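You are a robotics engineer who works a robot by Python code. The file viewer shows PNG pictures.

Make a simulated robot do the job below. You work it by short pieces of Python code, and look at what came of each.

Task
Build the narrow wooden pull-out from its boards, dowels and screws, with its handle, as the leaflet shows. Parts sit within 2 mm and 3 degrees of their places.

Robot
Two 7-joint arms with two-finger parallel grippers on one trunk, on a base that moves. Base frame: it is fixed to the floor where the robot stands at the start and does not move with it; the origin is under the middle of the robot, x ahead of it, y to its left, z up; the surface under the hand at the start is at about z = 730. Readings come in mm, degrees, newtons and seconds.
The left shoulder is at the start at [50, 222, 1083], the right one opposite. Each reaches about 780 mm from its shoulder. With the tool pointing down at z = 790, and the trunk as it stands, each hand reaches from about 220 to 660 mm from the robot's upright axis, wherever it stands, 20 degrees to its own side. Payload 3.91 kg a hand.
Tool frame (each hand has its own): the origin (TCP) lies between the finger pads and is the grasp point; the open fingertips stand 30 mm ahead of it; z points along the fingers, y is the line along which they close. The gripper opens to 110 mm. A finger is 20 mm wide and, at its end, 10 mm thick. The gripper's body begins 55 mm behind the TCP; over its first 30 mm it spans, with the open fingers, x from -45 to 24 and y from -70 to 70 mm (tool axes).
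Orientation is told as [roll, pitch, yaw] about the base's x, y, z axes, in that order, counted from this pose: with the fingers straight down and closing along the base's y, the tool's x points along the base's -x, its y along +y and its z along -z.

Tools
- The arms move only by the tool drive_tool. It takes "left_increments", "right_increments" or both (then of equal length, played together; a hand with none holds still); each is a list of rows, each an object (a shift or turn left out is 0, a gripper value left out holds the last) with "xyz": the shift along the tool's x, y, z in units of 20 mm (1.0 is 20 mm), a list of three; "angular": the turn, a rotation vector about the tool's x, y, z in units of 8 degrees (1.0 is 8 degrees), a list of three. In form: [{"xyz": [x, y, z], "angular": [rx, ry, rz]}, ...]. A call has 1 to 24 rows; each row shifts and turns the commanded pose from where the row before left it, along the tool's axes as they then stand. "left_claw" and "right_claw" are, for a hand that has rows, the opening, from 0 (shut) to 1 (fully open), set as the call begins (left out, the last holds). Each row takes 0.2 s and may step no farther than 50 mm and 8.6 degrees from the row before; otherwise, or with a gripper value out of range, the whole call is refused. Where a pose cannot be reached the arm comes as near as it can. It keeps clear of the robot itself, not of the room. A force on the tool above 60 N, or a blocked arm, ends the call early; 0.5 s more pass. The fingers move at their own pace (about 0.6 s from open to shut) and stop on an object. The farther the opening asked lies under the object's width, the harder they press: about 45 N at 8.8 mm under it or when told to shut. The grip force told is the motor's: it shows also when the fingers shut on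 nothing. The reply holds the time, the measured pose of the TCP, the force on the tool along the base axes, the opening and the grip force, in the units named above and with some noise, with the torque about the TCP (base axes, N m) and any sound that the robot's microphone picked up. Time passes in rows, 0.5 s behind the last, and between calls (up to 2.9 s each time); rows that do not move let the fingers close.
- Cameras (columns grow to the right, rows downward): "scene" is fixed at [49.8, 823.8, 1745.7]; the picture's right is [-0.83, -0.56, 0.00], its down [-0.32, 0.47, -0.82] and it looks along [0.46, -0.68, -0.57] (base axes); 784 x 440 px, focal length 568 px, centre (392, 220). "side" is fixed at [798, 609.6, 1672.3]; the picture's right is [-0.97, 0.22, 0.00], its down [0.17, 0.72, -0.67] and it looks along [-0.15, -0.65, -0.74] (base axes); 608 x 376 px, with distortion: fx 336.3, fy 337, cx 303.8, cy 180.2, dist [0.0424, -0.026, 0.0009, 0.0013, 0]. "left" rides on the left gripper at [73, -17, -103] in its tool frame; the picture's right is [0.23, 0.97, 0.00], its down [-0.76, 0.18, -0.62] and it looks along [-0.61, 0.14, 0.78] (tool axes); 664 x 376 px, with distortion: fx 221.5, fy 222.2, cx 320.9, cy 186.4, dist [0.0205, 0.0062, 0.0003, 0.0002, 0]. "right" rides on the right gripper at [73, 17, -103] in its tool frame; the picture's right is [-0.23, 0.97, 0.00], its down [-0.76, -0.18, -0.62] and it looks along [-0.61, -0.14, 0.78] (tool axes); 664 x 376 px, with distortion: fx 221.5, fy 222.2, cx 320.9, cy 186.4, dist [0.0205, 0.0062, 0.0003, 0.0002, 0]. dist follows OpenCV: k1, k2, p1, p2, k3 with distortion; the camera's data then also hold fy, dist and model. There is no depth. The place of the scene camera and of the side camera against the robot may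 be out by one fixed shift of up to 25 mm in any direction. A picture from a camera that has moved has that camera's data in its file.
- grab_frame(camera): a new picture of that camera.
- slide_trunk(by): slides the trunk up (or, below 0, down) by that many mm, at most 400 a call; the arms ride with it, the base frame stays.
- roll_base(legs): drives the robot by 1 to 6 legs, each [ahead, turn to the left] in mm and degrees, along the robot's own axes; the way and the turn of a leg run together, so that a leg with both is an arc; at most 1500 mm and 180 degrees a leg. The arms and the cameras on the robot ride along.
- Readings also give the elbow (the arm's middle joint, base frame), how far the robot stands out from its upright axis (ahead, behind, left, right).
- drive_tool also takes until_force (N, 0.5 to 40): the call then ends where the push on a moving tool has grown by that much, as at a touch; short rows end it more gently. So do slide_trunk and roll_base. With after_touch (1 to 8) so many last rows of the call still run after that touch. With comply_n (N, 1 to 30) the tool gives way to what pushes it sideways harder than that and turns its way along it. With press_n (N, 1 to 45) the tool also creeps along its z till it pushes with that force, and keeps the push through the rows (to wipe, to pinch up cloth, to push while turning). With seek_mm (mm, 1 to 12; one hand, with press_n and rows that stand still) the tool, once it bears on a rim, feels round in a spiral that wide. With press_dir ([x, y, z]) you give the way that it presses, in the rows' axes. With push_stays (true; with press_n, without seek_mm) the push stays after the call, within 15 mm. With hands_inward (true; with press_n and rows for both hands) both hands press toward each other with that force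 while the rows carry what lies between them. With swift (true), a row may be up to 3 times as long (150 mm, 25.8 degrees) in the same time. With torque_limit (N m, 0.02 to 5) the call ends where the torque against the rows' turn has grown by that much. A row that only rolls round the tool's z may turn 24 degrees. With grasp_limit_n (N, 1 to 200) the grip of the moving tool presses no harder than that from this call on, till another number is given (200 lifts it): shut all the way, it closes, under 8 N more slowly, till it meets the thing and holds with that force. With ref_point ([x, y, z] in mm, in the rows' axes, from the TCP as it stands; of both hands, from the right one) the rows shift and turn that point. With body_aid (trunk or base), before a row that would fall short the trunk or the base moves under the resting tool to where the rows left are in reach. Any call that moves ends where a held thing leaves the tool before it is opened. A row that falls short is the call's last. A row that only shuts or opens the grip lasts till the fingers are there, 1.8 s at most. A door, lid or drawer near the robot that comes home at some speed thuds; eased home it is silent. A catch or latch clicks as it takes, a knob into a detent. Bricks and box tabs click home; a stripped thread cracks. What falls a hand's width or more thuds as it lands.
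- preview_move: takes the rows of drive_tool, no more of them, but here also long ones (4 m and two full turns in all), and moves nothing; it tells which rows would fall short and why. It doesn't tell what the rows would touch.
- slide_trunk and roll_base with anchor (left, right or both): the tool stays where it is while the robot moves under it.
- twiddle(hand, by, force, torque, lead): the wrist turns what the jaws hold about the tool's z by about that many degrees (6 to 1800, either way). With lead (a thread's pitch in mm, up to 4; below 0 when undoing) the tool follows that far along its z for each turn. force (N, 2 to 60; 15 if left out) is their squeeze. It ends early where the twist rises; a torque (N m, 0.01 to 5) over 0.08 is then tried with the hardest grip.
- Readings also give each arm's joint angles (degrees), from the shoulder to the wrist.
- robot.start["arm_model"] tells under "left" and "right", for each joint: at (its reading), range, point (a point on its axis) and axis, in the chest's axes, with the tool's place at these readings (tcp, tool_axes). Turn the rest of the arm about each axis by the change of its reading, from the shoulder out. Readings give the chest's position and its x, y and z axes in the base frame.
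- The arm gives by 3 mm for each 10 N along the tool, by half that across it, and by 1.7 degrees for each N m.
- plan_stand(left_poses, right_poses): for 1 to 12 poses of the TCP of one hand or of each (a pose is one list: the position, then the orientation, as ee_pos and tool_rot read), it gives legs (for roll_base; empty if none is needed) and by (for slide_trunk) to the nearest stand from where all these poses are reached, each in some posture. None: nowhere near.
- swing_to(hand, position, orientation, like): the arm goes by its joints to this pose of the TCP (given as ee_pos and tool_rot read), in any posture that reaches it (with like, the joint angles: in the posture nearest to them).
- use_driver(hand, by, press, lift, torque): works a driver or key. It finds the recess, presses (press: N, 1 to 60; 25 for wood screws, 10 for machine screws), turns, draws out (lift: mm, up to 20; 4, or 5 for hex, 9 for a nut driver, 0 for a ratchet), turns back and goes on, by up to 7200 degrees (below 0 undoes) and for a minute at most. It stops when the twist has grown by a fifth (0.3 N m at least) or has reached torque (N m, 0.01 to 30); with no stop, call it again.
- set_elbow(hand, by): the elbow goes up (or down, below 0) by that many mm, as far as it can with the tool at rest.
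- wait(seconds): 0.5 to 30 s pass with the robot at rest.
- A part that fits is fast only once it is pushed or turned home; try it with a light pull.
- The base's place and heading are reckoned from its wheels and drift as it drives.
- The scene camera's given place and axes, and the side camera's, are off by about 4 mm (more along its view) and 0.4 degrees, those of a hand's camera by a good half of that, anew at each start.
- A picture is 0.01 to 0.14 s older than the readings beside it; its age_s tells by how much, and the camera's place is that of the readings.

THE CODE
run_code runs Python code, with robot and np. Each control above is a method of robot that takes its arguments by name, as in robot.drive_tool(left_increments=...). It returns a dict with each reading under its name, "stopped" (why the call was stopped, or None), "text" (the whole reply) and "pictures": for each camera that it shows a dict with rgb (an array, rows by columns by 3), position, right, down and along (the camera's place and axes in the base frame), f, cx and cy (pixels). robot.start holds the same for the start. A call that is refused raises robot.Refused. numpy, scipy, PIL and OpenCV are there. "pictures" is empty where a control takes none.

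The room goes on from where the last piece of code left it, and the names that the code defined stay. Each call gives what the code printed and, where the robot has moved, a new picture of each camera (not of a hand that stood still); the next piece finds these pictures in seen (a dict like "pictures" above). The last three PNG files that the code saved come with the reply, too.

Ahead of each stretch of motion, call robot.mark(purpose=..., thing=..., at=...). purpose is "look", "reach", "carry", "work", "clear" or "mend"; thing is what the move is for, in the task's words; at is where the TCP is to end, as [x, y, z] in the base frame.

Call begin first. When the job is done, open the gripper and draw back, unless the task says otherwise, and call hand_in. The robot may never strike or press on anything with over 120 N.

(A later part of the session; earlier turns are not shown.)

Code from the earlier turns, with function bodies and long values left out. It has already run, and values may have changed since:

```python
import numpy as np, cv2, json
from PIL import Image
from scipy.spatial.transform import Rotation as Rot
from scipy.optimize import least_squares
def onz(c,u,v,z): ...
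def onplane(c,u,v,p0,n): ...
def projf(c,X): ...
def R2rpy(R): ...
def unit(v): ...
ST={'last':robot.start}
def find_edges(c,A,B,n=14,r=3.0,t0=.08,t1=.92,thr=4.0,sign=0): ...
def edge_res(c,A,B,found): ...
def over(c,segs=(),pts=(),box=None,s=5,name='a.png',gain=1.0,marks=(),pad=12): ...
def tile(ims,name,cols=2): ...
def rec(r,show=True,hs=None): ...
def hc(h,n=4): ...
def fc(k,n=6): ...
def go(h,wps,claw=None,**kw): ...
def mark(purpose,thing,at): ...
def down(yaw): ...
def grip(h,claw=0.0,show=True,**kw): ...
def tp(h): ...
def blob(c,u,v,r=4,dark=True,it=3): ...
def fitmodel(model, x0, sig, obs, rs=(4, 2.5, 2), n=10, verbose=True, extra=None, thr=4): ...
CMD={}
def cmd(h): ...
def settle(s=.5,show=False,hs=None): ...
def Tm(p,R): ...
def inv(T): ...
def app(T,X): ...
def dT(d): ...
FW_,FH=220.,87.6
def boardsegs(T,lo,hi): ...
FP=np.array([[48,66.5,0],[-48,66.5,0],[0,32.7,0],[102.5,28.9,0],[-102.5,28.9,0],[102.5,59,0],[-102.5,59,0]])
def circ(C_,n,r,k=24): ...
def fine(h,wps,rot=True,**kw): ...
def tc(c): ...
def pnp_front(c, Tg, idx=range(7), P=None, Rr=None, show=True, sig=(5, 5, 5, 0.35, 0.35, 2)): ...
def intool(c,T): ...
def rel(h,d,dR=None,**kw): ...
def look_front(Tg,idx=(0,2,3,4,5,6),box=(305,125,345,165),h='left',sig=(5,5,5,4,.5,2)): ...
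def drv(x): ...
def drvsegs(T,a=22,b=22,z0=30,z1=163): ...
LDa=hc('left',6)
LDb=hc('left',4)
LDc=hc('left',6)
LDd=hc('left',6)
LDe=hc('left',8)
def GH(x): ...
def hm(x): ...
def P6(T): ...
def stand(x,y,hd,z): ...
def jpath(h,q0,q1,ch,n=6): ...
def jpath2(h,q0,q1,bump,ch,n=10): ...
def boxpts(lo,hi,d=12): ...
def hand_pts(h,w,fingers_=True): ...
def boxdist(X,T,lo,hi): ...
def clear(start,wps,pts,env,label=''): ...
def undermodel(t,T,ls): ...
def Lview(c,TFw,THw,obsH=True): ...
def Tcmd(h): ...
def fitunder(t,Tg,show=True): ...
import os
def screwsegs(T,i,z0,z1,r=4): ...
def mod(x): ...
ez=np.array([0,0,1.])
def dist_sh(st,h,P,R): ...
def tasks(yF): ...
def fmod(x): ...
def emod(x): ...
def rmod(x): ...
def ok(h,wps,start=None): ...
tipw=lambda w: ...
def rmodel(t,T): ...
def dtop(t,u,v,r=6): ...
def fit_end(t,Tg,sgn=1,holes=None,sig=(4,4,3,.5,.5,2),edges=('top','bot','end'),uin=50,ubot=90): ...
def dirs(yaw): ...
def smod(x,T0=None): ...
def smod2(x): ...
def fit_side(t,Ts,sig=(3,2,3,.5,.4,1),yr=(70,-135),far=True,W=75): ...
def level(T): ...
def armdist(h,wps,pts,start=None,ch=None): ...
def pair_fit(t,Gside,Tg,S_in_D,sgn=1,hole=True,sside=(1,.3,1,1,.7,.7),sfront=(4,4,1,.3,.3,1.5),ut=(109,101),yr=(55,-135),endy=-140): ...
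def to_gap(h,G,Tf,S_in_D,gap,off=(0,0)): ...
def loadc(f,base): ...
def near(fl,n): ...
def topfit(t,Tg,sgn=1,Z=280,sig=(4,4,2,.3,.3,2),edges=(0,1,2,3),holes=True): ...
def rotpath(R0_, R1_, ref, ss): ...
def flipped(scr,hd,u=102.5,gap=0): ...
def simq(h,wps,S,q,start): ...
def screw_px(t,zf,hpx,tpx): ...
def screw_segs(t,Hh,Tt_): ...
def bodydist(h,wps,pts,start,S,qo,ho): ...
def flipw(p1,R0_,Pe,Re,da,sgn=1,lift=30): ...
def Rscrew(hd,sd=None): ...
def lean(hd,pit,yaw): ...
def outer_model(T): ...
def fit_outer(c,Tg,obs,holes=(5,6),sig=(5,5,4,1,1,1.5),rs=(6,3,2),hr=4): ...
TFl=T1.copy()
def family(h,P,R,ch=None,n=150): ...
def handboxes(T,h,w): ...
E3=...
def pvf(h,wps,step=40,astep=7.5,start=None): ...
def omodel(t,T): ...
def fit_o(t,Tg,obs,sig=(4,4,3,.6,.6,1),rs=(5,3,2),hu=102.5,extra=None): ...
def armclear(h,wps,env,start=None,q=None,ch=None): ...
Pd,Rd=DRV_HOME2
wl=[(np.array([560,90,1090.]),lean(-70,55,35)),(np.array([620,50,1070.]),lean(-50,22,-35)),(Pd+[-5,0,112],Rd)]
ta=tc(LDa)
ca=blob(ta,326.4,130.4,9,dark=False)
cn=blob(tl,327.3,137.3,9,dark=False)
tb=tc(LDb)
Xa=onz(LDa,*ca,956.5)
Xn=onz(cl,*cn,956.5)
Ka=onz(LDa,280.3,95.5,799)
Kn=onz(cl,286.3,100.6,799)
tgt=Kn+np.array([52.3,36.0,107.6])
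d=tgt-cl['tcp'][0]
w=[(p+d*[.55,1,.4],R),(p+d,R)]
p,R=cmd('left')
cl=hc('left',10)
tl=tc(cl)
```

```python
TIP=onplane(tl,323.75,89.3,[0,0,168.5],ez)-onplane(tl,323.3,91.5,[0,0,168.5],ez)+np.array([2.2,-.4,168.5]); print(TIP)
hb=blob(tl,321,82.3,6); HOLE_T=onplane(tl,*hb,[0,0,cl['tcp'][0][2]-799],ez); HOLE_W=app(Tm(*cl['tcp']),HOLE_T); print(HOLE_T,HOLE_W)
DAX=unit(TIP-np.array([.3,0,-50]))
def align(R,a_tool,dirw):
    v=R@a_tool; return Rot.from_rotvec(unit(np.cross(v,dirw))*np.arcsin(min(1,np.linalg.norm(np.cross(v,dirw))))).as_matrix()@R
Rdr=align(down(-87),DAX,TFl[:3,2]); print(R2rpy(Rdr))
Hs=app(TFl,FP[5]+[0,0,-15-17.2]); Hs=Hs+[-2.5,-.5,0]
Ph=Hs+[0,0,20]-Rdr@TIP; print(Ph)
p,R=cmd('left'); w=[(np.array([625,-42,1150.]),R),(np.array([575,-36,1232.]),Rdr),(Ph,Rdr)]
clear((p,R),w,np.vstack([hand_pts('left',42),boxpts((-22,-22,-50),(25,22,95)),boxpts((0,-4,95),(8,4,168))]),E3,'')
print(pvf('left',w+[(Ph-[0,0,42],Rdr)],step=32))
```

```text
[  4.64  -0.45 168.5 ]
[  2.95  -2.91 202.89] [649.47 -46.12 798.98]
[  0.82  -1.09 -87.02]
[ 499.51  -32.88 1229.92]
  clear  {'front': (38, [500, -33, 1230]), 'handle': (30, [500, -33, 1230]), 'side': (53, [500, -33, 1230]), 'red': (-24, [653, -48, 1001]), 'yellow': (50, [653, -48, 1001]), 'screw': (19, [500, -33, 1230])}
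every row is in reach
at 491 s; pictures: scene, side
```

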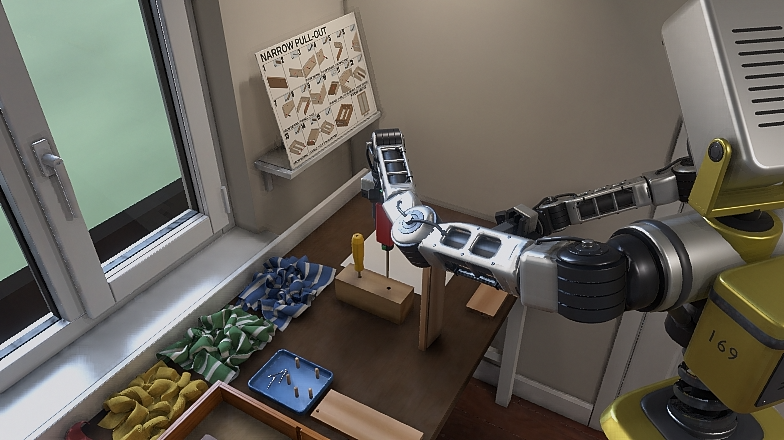

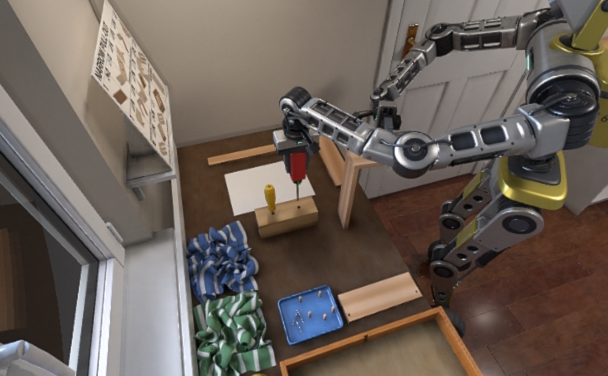

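```python
r=go('left',w,step=30)
cl=hc('left',10); tl=tc(cl); Tg=intool(cl,TFl)
over(tl,segs=boardsegs(Tg,(-110,0,-15),(110,FH,0)),box=(230,10,400,130),s=7,name='a.png'); over(tl,box=(305,70,345,110),s=18,name='b.png')
```

```text
t=496.6 stopped=None
  L p=[ 498.1  -33.7 1231.3] rpy=[  0.9  -1.  -86.9] F=[0.1, -0.2, -2.6] T=[-0.02, 0.04, -0.01] w=41.5 g=45.0 q=[115, 46, -90, 88, 106, -107, -5] el=[439, 235, 1327]
  | stops so far: 1
  err left [ 1.46  0.8  -1.37] 0.19
at 498 s; pictures: scene, left, side, a.png, b.png
```

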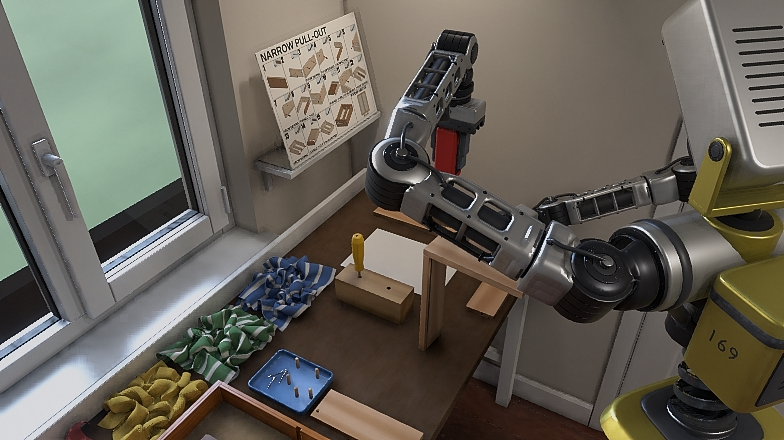

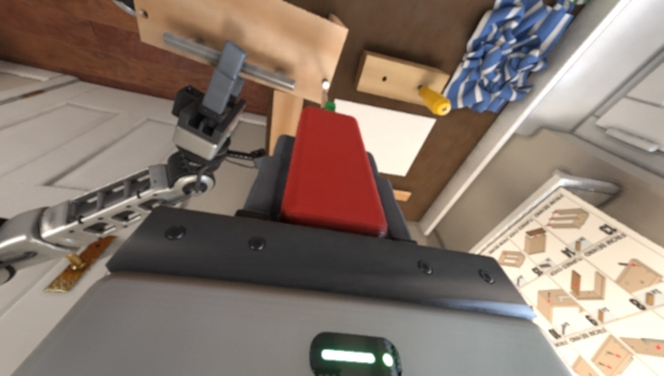

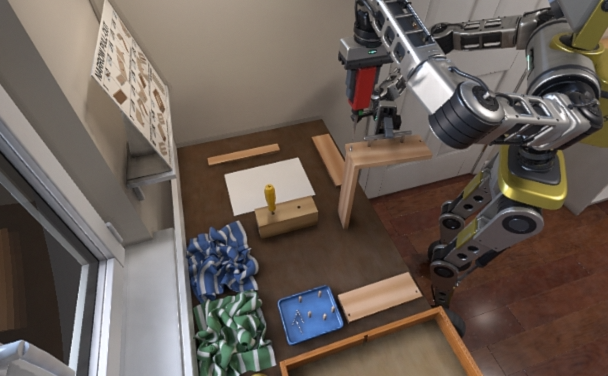

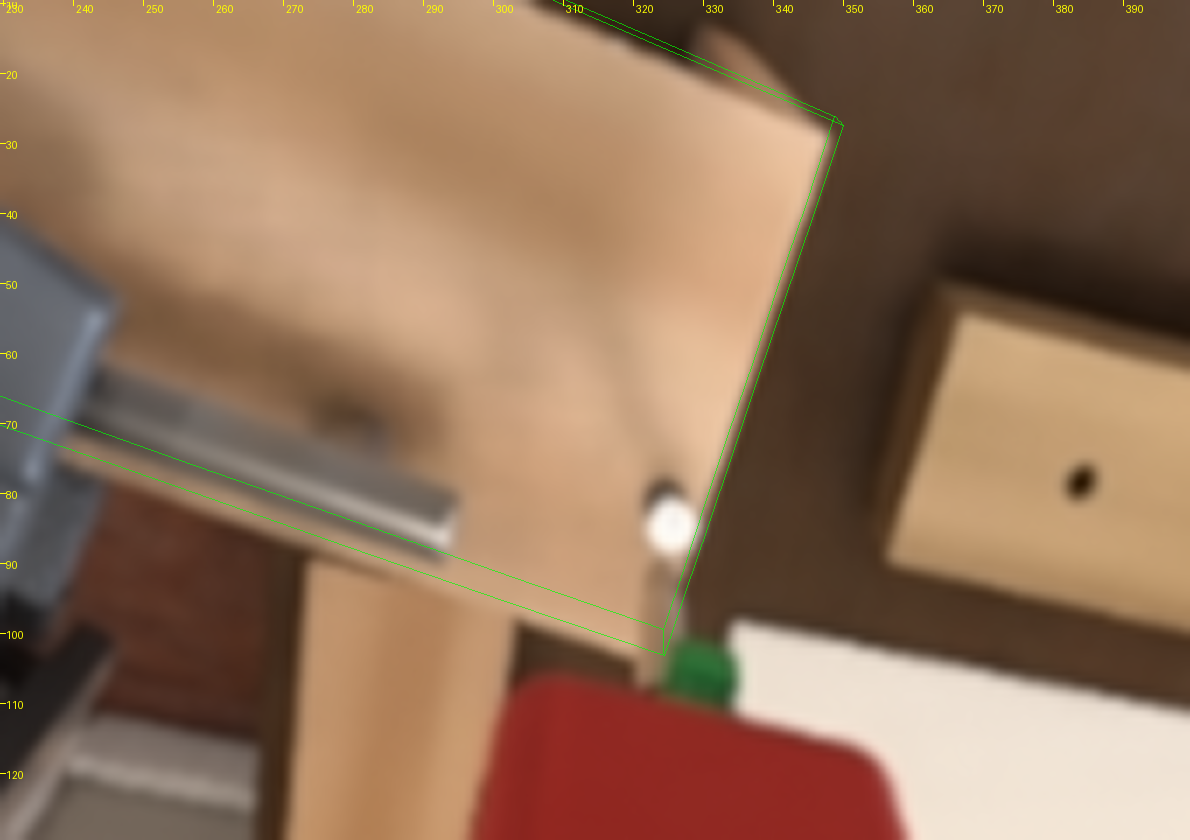

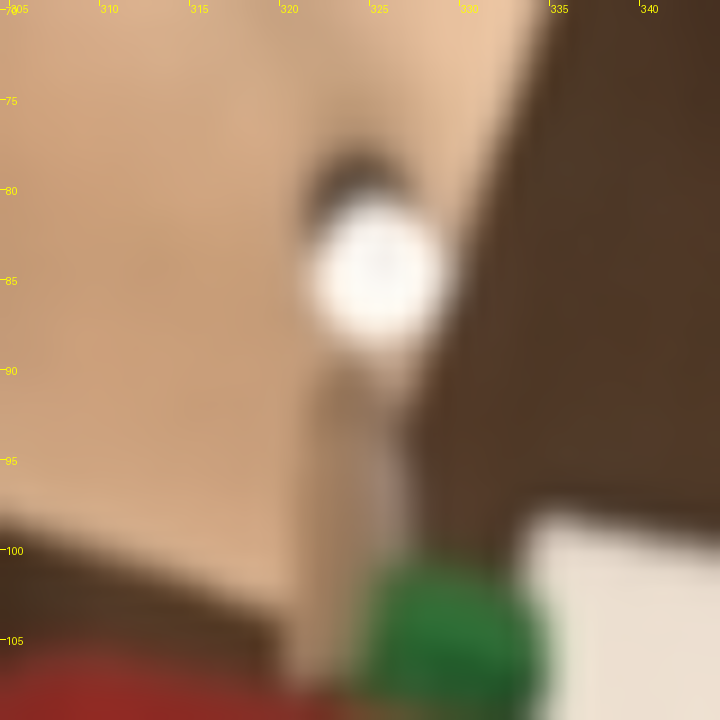

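```python
obs=[(0,(.03,.2)),(2,(.68,.8)),(2,(.88,.95)),(3,(.4,.95)),(1,(.05,.4)),(2,(.05,.3))]
Tt=fit_o(tl,Tg,obs,sig=(4,4,2,.4,.4,1)); hT=app(Tt,FP[5]+[0,0,-15]); print(hT)
hb=blob(tl,325.5,84.5,5,dark=False); hd=onplane(tl,*hb,hT-Tt[:3,2]*17.2,Tt[:3,2]); print(hb,hd,'head rel. hole',app(inv(Tt),hd)-FP[5])
d=hd-Tt[:3,2]*6-TIP; print(d)
p,R=cmd('left'); mark('work','wood screw through the front into the first side',p+R@(d+[0,0,25]))
r=rel('left',d,step=10)
cl=hc('left',8); tl=tc(cl); hb=blob(tl,323.7,88,5,dark=False); h2=onplane(tl,*hb,TIP+DAX*6,ez); print(hb,h2-TIP-DAX*6)
over(tl,box=(305,70,345,110),s=18,name='b.png')
```

```text
fit [-1.36  1.48 -2.21 -0.06 -0.11 -0.01] [(0, 12, 0.01, 0.32), (2, 12, -0.28, 0.22), (2, 12, 0.22, 0.06), (3, 12, -0.0, 0.07), (1, 0), (2, 12, 0.07, 0.09)]
[  4.84   1.33 204.89]
[326.06  84.9 ] [  5.01   2.76 187.69] head rel. hole [  1.28  -0.6  -32.2 ]
[ 0.26  3.23 13.19]
t=498.5 stopped=None
  L p=[ 500.8  -33.4 1217.3] rpy=[  0.9  -1.  -86.8] F=[0.0, 0.6, -2.5] T=[0.0, 0.03, 0.0] w=41.5 g=44.5 q=[113, 47, -90, 89, 105, -106, -5] el=[443, 240, 1317]
  | stops so far: 1
  err left [ 2.09  0.68 -0.51] 0.2
[323.85  87.23] [ 0.43  0.31 -0.  ]
at 499 s; pictures: scene, left, side, b.png
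```

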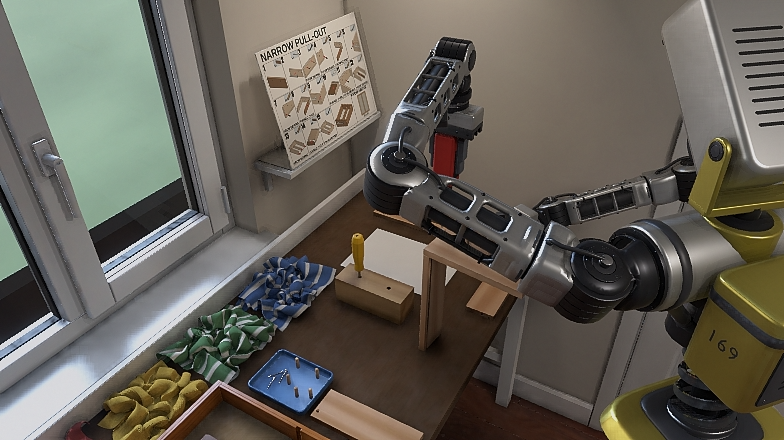

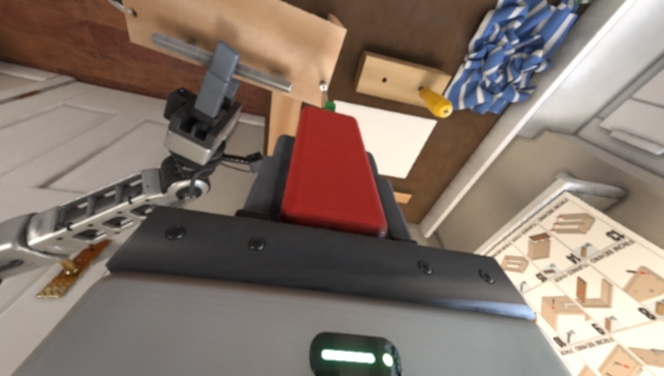

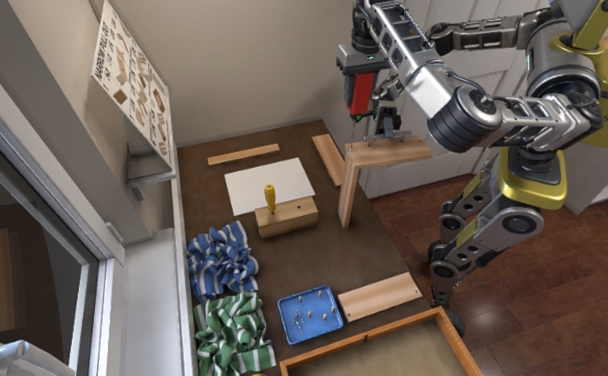

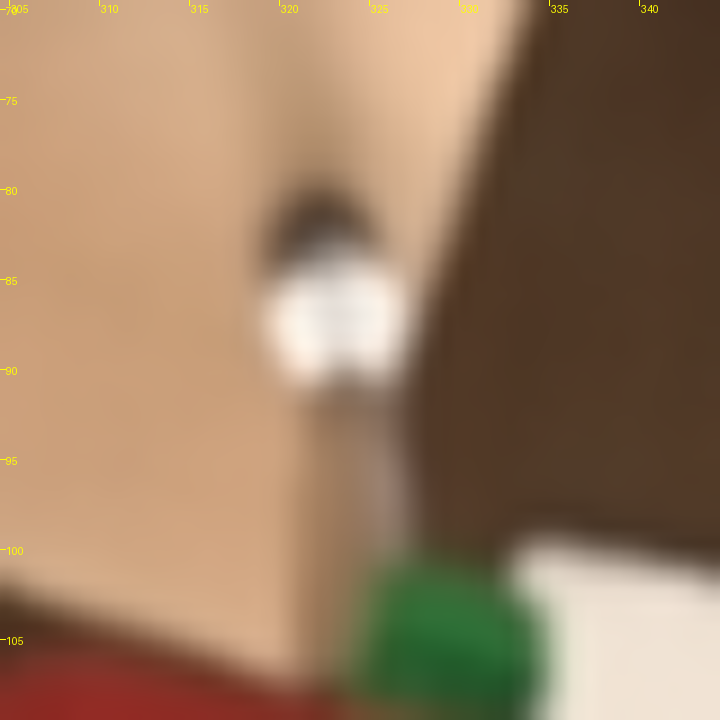

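```python
z0=tp('left')[0][2]
r=rec(robot.use_driver(hand='left',by=7200,press=25,lift=4)); CMD.pop('left',None)
print('down',z0-tp('left')[0][2])
cl=hc('left',8); tl=tc(cl); over(tl,box=(305,70,345,110),s=18,name='b.png')
cd=fc('side'); cs=fc('scene')
over(cd,box=(335,125,370,165),s=20,name='a.png')
```

```text
t=527.8 stopped=the driver has come to a stand: the screw is home, or wants a harder push
  L p=[ 499.4  -30.3 1195.9] rpy=[  0.7  -2.4 -85.3] F=[0.2, 0.0, -3.3] T=[0.01, 0.07, -0.01] w=41.5 g=44.8 q=[109, 49, -88, 93, 103, -104, -2] el=[446, 250, 1299]
  R p=[ 396.5  -40.7 1035.4] rpy=[-90.2   0.6 161. ] F=[-0.2, 0.5, -1.1] T=[-0.02, -0.03, 0.05] w=50.4 g=45.4 q=[73, 10, -104, 75, 11, 43, -32] el=[96, -349, 1139]
  | stops so far: 1 | turned: 0.0 | stopped: the driver has come to a stand: the screw is home, or wants a harder push
down 21.745278796676757
at 530 s; pictures: scene, left, side, b.png, a.png
```

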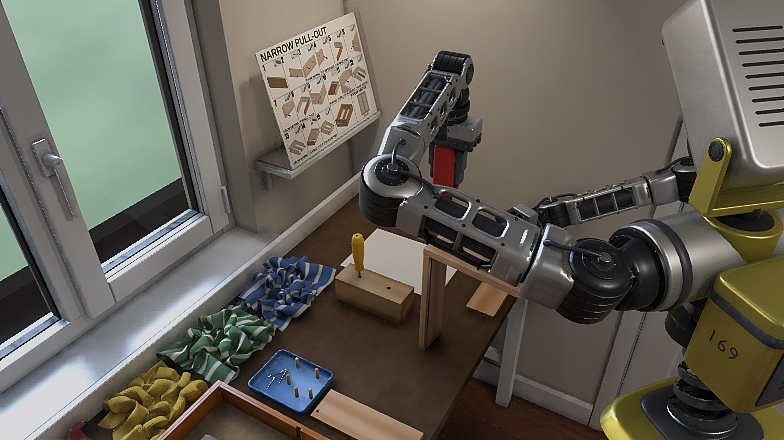

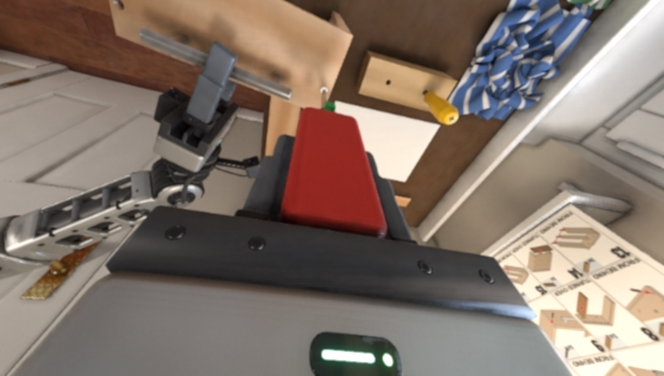

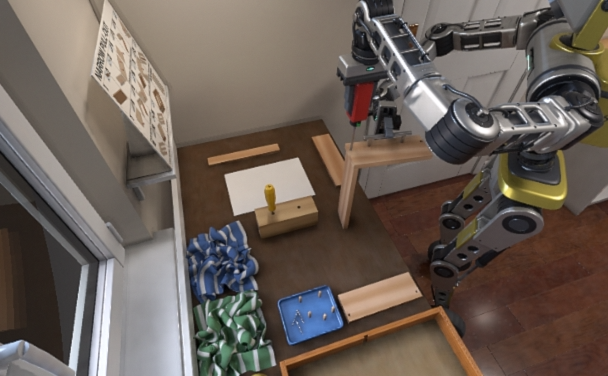

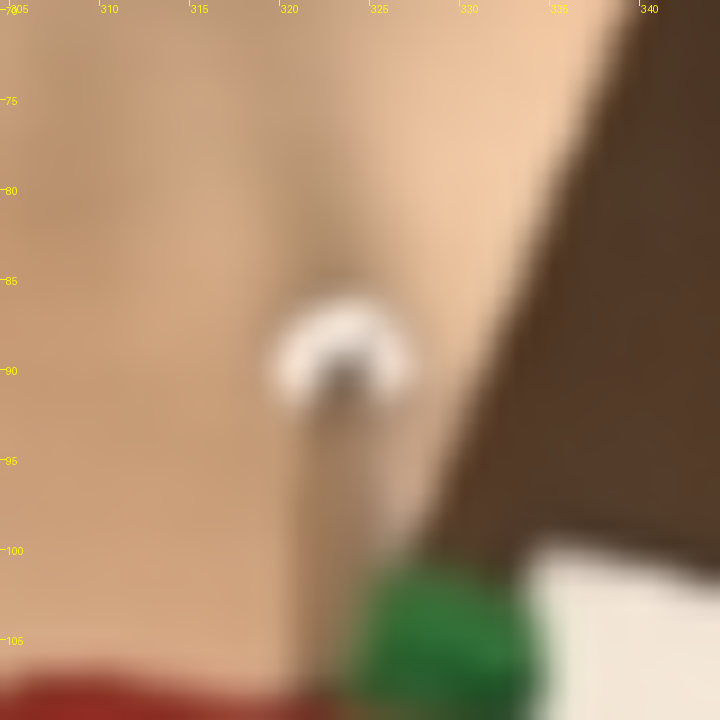

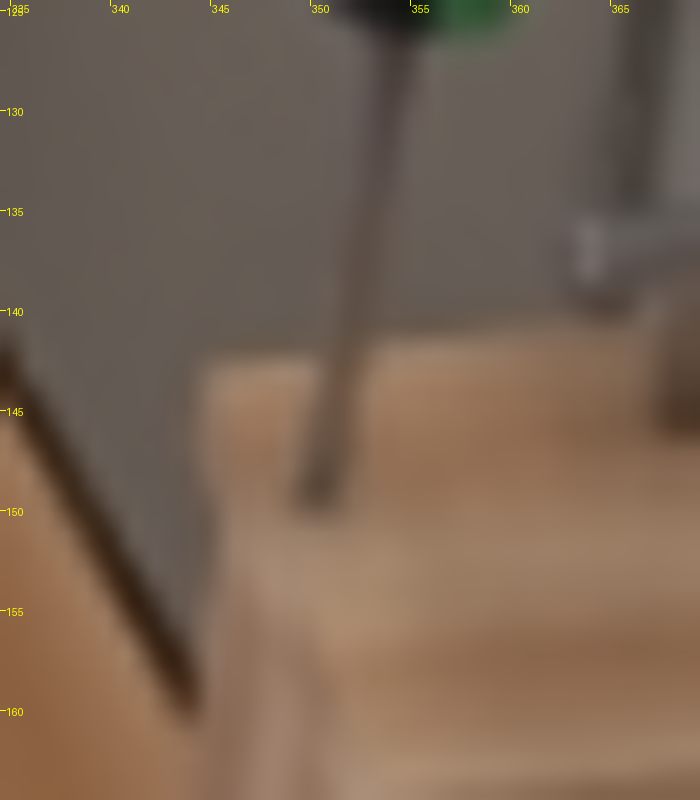

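```python
cl=hc('left',16); tl=tc(cl); Tg=intool(cl,TFl)
obs=[(0,(.03,.2)),(2,(.68,.8)),(2,(.88,.94)),(3,(.4,.95)),(2,(.05,.3)),(1,(.6,.95)),('b0',(.05,.9)),('b1',(.05,.9))]
Tt=fit_o(tl,Tg,obs,sig=(5,5,4,.7,.7,2),rs=(7,4,2)); hT=app(Tt,FP[5]+[0,0,-15]); print(hT,TIP)
hd=onplane(tl,323.5,89.7,hT,Tt[:3,2]); print('head if flush, rel. hole',app(inv(Tt),hd)-FP[5])
over(tl,segs=[list(v) for v in omodel(tl,Tt).values()]+[circ(hT,Tt[:3,2],4)],box=(100,0,370,125),s=6,name='a.png')
over(tl,segs=[circ(hT,Tt[:3,2],4)],box=(305,70,345,110),s=18,name='b.png')
```

```text
fit [ 1.03  3.3   8.41  0.3  -3.11  1.05] [(0, 12, -0.14, 0.62), (2, 0), (2, 9, -0.29, 0.8), (3, 12, 0.01, 0.06), (2, 12, 0.06, 0.26), (1, 8, 0.0, 0.05), ('b0', 9, 0.3, 1.21), ('b1', 11, -0.63, 0.9)]
[  3.06   2.25 180.13] [  4.64  -0.45 168.5 ]
head if flush, rel. hole [ -1.47   2.33 -15.  ]
at 534 s; pictures: a.png, b.png
```

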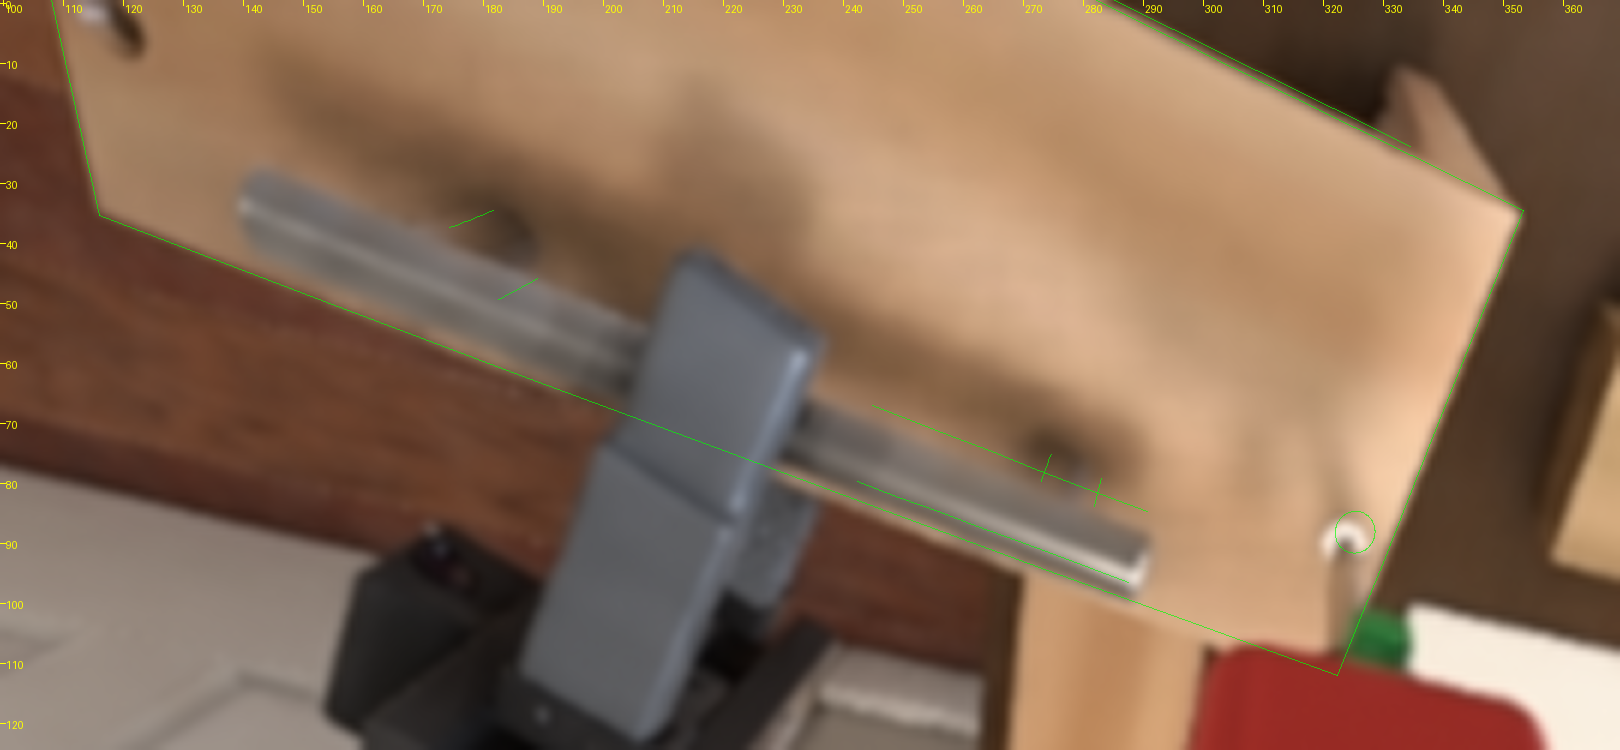

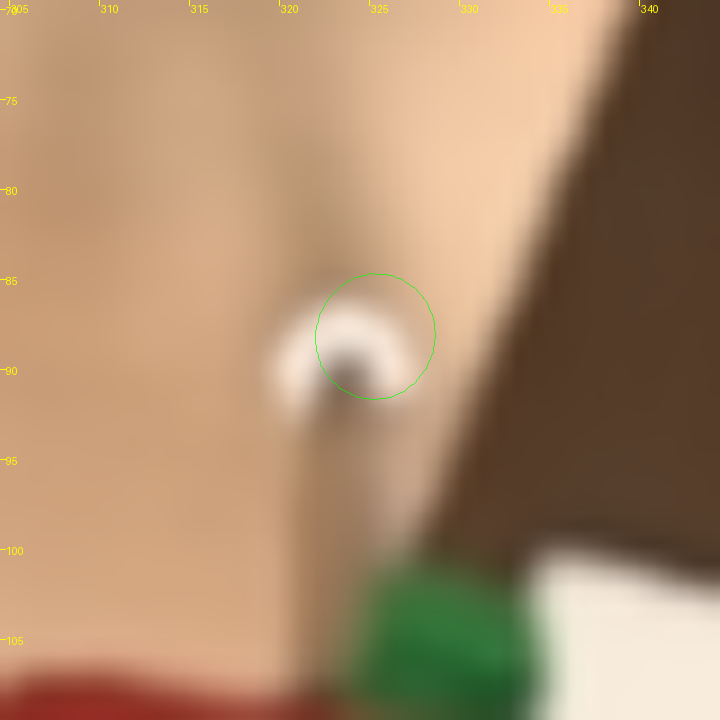

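```python
def pnp_pts(t,Tg,X,uv,sig=(8,8,6,.6,.6,3),c=(0,0,0),sp=.6):
    C=Tm(np.array(c,float),np.eye(3)); f=lambda x:Tg@C@dT(x)@inv(C)
    s=least_squares(lambda x:np.r_[((projf(t,app(f(x),X))-np.array(uv))/sp).ravel(),x/np.array(sig)],np.zeros(6)); return f(s.x)
T0=pnp_pts(tl,Tg,[[110,0,-15],[-110,FH,-15]],[(353,35),(116,35.5)],c=(0,44,-15))
obs=[(0,(.03,.2)),(2,(.62,.8)),(2,(.9,.95)),(3,(.4,.95)),(2,(.02,.25)),(1,(.65,.95))]
Tt=fit_o(tl,T0,obs,sig=(4,4,4,.4,.4,2),rs=(3,2,1.5)); hT=app(Tt,FP[5]+[0,0,-15]); print(hT,TIP)
hd=onplane(tl,323.5,89.7,hT,Tt[:3,2]); print('head if flush, rel. hole',app(inv(Tt),hd)-FP[5])
over(tl,segs=[list(v) for v in omodel(tl,Tt).values()]+[circ(hT,Tt[:3,2],4),circ(app(Tt,FP[6]+[0,0,-15]),Tt[:3,2],4)],box=(100,0,370,125),s=6,name='a.png')
over(tl,segs=[circ(hT,Tt[:3,2],4)],box=(305,70,345,110),s=18,name='b.png')
```

```text
fit [ 0.58 -0.19  4.2   0.07 -1.36  0.15] [(0, 12, -0.12, 0.6), (2, 11, 0.3, 0.96), (2, 4, -0.92, 0.34), (3, 12, 0.02, 0.06), (2, 12, 0.01, 0.14), (1, 9, 0.02, 0.09)]
[  3.3    1.6  175.07] [  4.64  -0.45 168.5 ]
head if flush, rel. hole [ -1.33   1.21 -15.  ]
at 534 s; pictures: a.png, b.png
```

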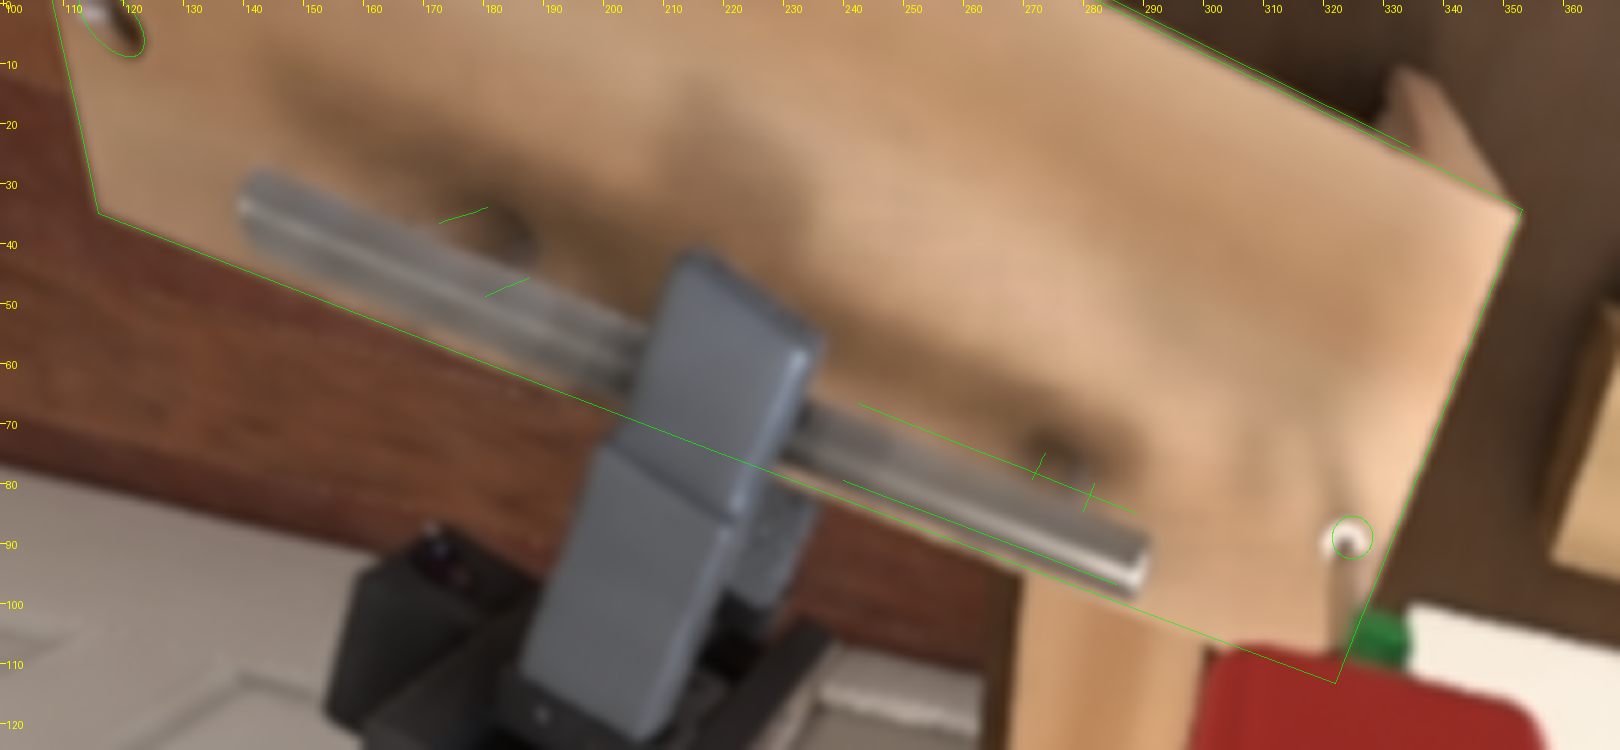

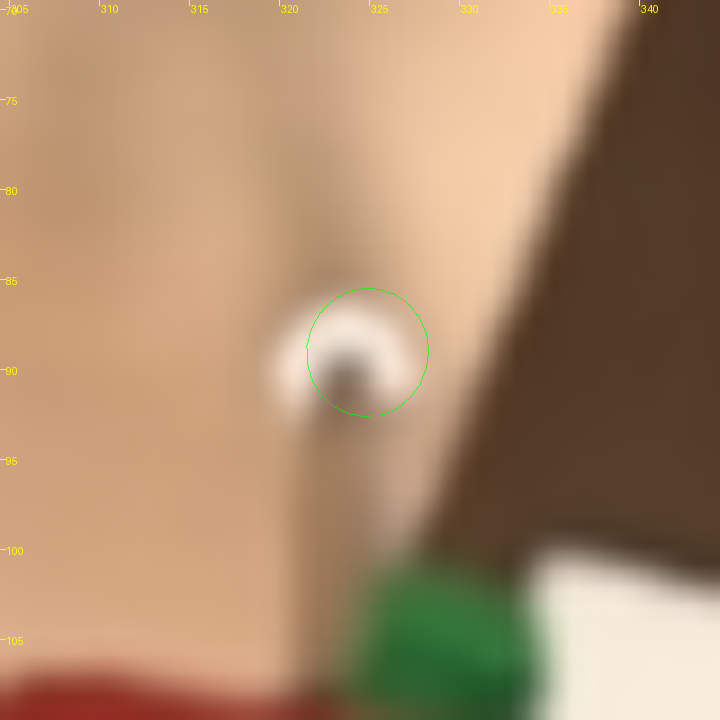

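```python
p,R=cmd('left'); tipw=p+R@TIP
r=go('left',[(p+R@(-DAX*4),R),(tipw+[0,0,8.5]-Rdr@TIP,Rdr)],step=5)
cl=hc('left',16); tl=tc(cl); cd=fc('side',16); cs=fc('scene',8)
tile([over(tl,box=(305,70,345,110),s=18,name=None),over(cd,box=(338,135,366,163),s=26,name=None,gain=1.3)],'a.png')
```

```text
t=536.6 stopped=None
  L p=[ 497.5  -33.7 1204.1] rpy=[  1.3  -1.4 -86.9] F=[0.4, -0.1, -3.5] T=[0.0, 0.0, -0.04] w=41.5 g=44.5 q=[110, 48, -87, 92, 103, -105, -3] el=[445, 238, 1304]
  | stops so far: 1
  err left [ 2.72 -0.2   0.21] 0.63
at 541 s; pictures: scene, left, side, a.png
```

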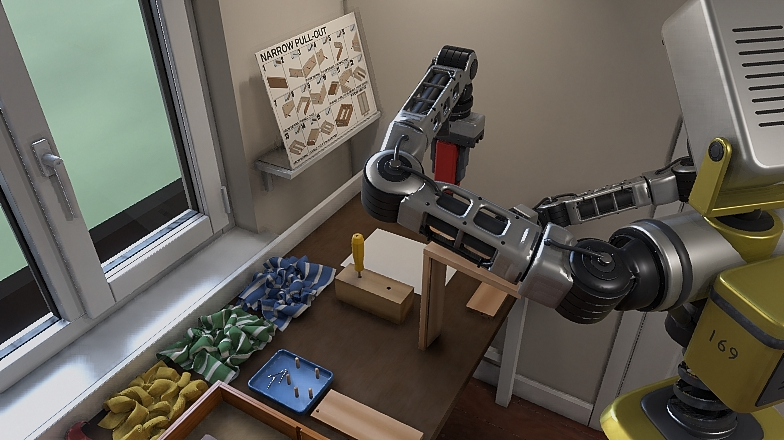

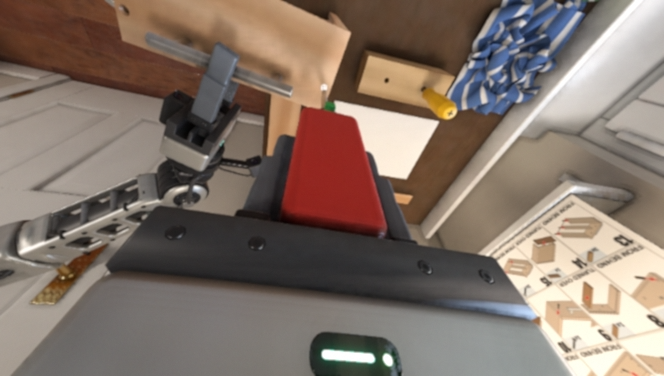

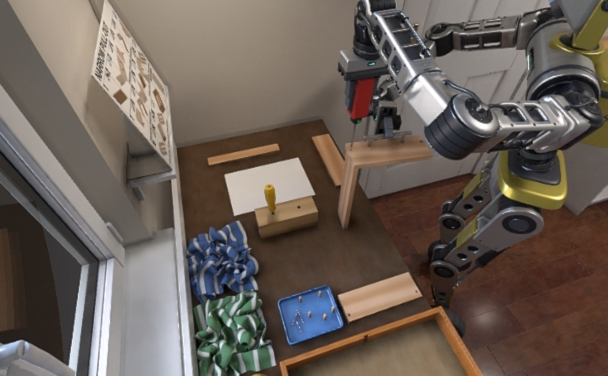

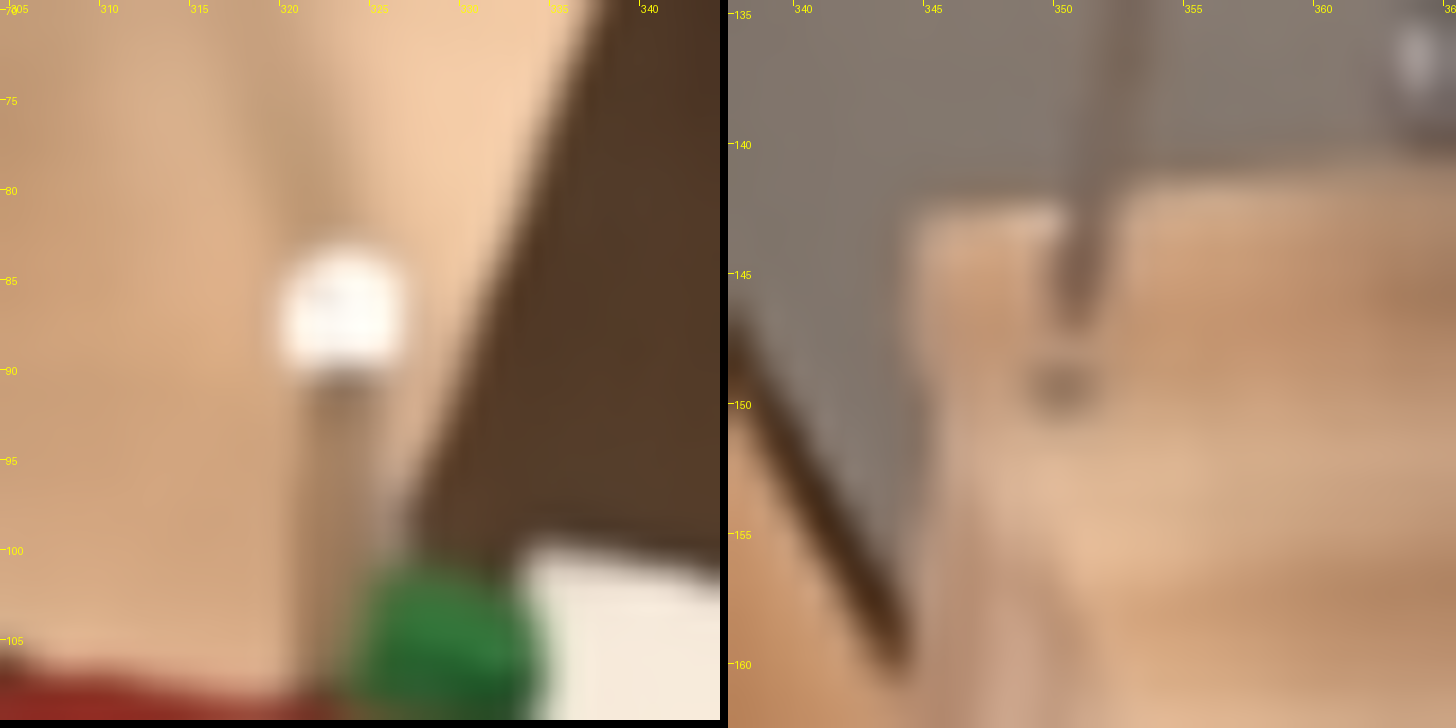

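```python
fd=sorted([f for f in os.listdir('pics') if f.endswith('_side.png')],key=lambda s:int(s.split('_')[0]))
print(fd[-75:])
```

```text
['1410_side.png', '1417_side.png', '1420_side.png', '1421_side.png', '1422_side.png', '1423_side.png', '1424_side.png', '1425_side.png', '1440_side.png', '1450_side.png', '1465_side.png', '1466_side.png', '1467_side.png', '1468_side.png', '1469_side.png', '1470_side.png', '1477_side.png', '1488_side.png', '1492_side.png', '1515_side.png', '1518_side.png', '1534_side.png', '1537_side.png', '1541_side.png', '1566_side.png', '1582_side.png', '1584_side.png', '1586_side.png', '1592_side.png', '1594_side.png', '1613_side.png', '1624_side.png', '1625_side.png', '1626_side.png', '1627_side.png', '1628_side.png', '1629_side.png', '1636_side.png', '1648_side.png', '1669_side.png', '1670_side.png', '1671_side.png', '1672_side.png', '1673_side.png', '1674_side.png', '1681_side.png', '1696_side.png', '1715_side.png', '1717_side.png', '1730_side.png', '1741_side.png', '1753_side.png', '1754_side.png', '1755_side.png', '1756_side.png', '1757_side.png', '1758_side.png', '1765_side.png', '1800_side.png', '1801_side.png', '1802_side.png', '1803_side.png', '1804_side.png', '1805_side.png', '1806_side.png', '1807_side.png', '1808_side.png', '1809_side.png', '1810_side.png', '1811_side.png', '1812_side.png', '1813_side.png', '1814_side.png', '1815_side.png', '1824_side.png']
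at 541 s; pictures: none, as the robot has not moved
```

```python
def avgc(fl,base):
    c=dict(base); a=np.mean([np.array(Image.open('pics/'+f).convert('RGB')).astype(float) for f in fl],0); c['rgbf']=a; c['rgb']=a.astype(np.uint8); return c
c0=avgc(['1566_side.png','1582_side.png','1584_side.png','1586_side.png','1592_side.png','1594_side.png'],cd)
out=[]
for c in(c0,cd):
    Tg=TFl.copy(); Tg[:3,3]+=[1,6,0]
    def m(x):
        T=Tg@dT(x); E=outer_model(T); return E
    x=fitmodel(m,np.zeros(6),(6,6,.5,.3,.3,2),[(c,2,(.8,.99)),(c,3,(.1,.6)),(c,0,(.03,.3))],rs=(3,2,1.5),n=12,thr=1.5); T=Tg@dT(x)
    hb=blob(c,350.2,150,2); print(hb,projf(c,app(T,FP[5]+[0,0,-15])),projf(c,app(T,FP[5]+[0,0,-20])))
    out.append(over(c,segs=[list(v) for v in m(x).values()],pts=app(T,FP[5:]+[0,0,-15]),box=(338,135,376,168),s=22,name=None,gain=1.3))
tile(out,'a.png')
```

```text
fit [ 2.68  2.17 -0.04 -0.11  0.08 -1.66] [(2, 12, 0.09, 0.09), (3, 12, -0.11, 0.86), (0, 12, 0.08, 0.15)]
[350.48 149.79] [[349.23 150.15]] [[349.43 148.8 ]]
fit [ 7.89 -0.34 -0.01 -0.13 -0.01  1.31] [(2, 12, 0.07, 0.08), (3, 12, 0.01, 0.48), (0, 12, 0.06, 0.08)]
[350.36 149.5 ] [[348.17 149.61]] [[348.37 148.26]]
at 541 s; pictures: a.png
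```

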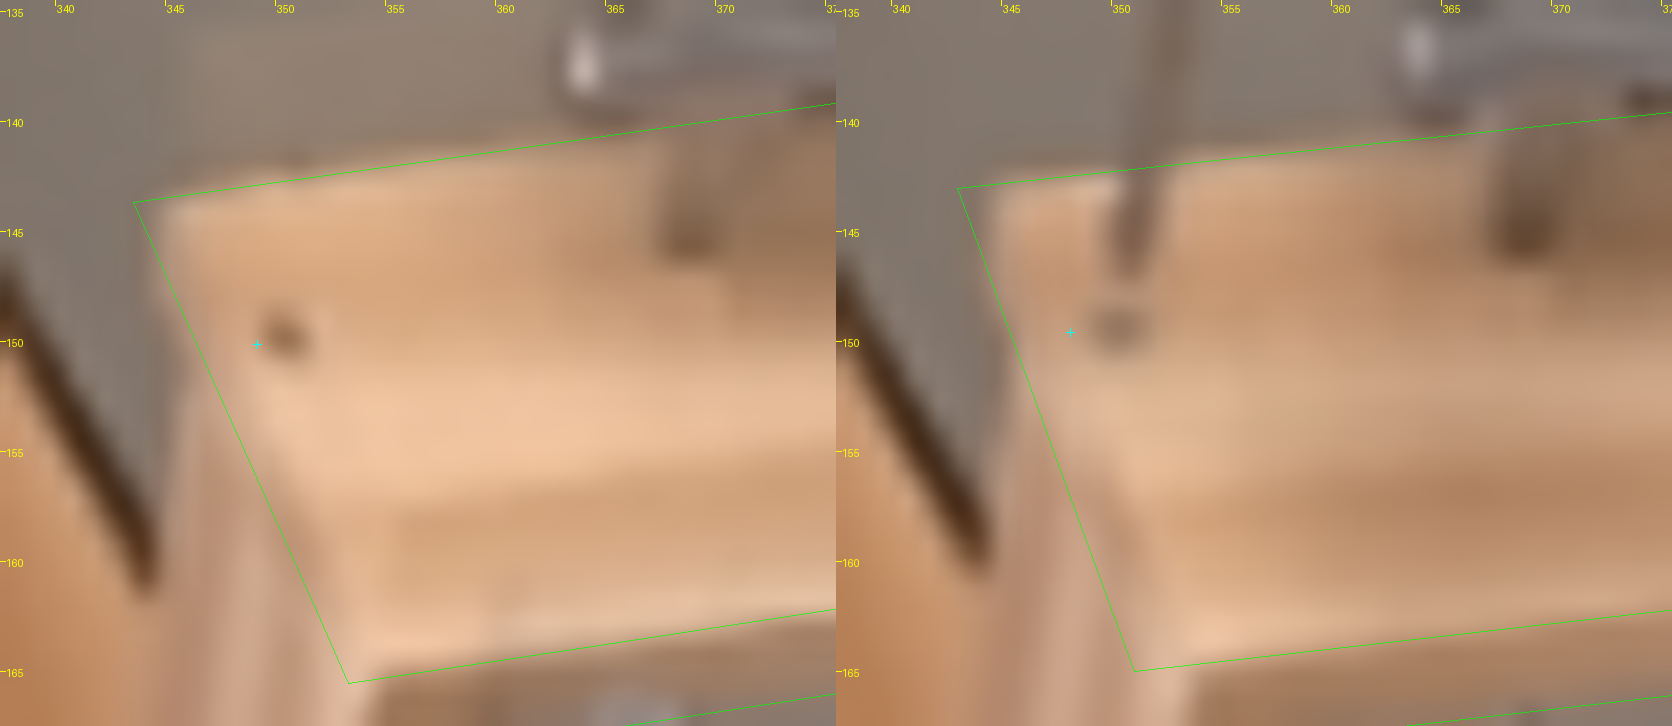

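```python
Tg=intool(cl,TFl); T0=pnp_pts(tl,Tg,[[110,0,-15],[-110,FH,-15]],[(351,31),(122,39.5)],c=(0,44,-15),sig=(8,8,3,.3,.3,3))
over(tl,segs=[list(v) for v in omodel(tl,T0).values()],box=(100,0,370,125),s=6,name='a.png')
E=omodel(tl,T0)
for k in(0,1,2,3):
    F=find_edges(tl,*E[k],n=30,r=2.5,t0=.02,t1=.98,thr=3); print(k,[(round(t,2),round(float(r_),1),int(g)) for (t,_,g),r_ in zip(F,edge_res(tl,*E[k],F))])
```

```text
0 [(np.float64(0.02), -0.4, 35), (np.float64(0.05), -1.3, 18), (np.float64(0.09), -0.9, 24), (np.float64(0.12), -0.3, 34), (np.float64(0.15), -0.3, 47), (np.float64(0.19), -0.1, 47), (np.float64(0.22), -0.3, 44), (np.float64(0.25), -0.2, 43), (np.float64(0.28), -0.2, 42)]
1 [(np.float64(0.68), 2.3, 12), (np.float64(0.72), 0.5, 18), (np.float64(0.75), 0.4, 16), (np.float64(0.78), 0.5, 18), (np.float64(0.81), 0.5, 20), (np.float64(0.85), 0.4, 21), (np.float64(0.88), 0.5, 22), (np.float64(0.91), 0.5, 26), (np.float64(0.95), 0.5, 26), (np.float64(0.98), 0.5, 28)]
2 [(np.float64(0.02), 0.7, 24), (np.float64(0.05), 0.6, 23), (np.float64(0.09), 0.6, 23), (np.float64(0.12), 0.7, 19), (np.float64(0.15), 0.6, 17), (np.float64(0.19), 0.6, 17), (np.float64(0.22), 0.7, 19), (np.float64(0.25), 0.6, 17), (np.float64(0.28), 0.7, 19), (np.float64(0.32), 0.7, 7), (np.float64(0.35), -2.1, 3), (np.float64(0.48), 0.8, 8), (np.float64(0.52), 0.8, 21), (np.float64(0.55), 0.8, 28), (np.float64(0.58), 0.8, 24), (np.float64(0.62), 0.8, 34), (np.float64(0.65), 0.9, 34), (np.float64(0.68), 0.8, 31), (np.float64(0.72), -2.0, 23), (np.float64(0.75), -1.8, 23), (np.float64(0.78), -1.8, 23), (np.float64(0.81), 0.7, 9), (np.float64(0.85), 0.8, 4), (np.float64(0.88), 0.8, 40), (np.float64(0.91), 0.8, 42), (np.float64(0.95), -0.3, 38), (np.float64(0.98), -1.4, 25)]
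3 [(np.float64(0.09), 0.2, 18), (np.float64(0.12), 0.1, 17), (np.float64(0.15), 0.6, 17), (np.float64(0.19), 0.4, 26), (np.float64(0.22), 0.2, 38), (np.float64(0.25), 0.2, 43), (np.float64(0.28), 0.3, 43), (np.float64(0.32), 0.2, 45), (np.float64(0.35), 0.1, 50), (np.float64(0.38), 0.2, 54), (np.float64(0.42), 0.3, 55), (np.float64(0.45), 0.2, 53), (np.float64(0.48), 0.2, 53), (np.float64(0.52), 0.2, 55), (np.float64(0.55), 0.3, 54), (np.float64(0.58), 0.2, 52), (np.float64(0.62), 0.2, 51), (np.float64(0.65), 0.2, 52), (np.float64(0.68), 0.3, 53), (np.float64(0.72), 0.3, 50), (np.float64(0.75), 0.2, 48), (np.float64(0.78), 0.2, 51), (np.float64(0.81), 0.3, 51), (np.float64(0.85), 0.3, 50), (np.float64(0.88), 0.2, 51), (np.float64(0.91), 0.2, 53), (np.float64(0.95), 0.3, 53), (np.float64(0.98), 0.1, 43)]
at 541 s; pictures: a.png
```

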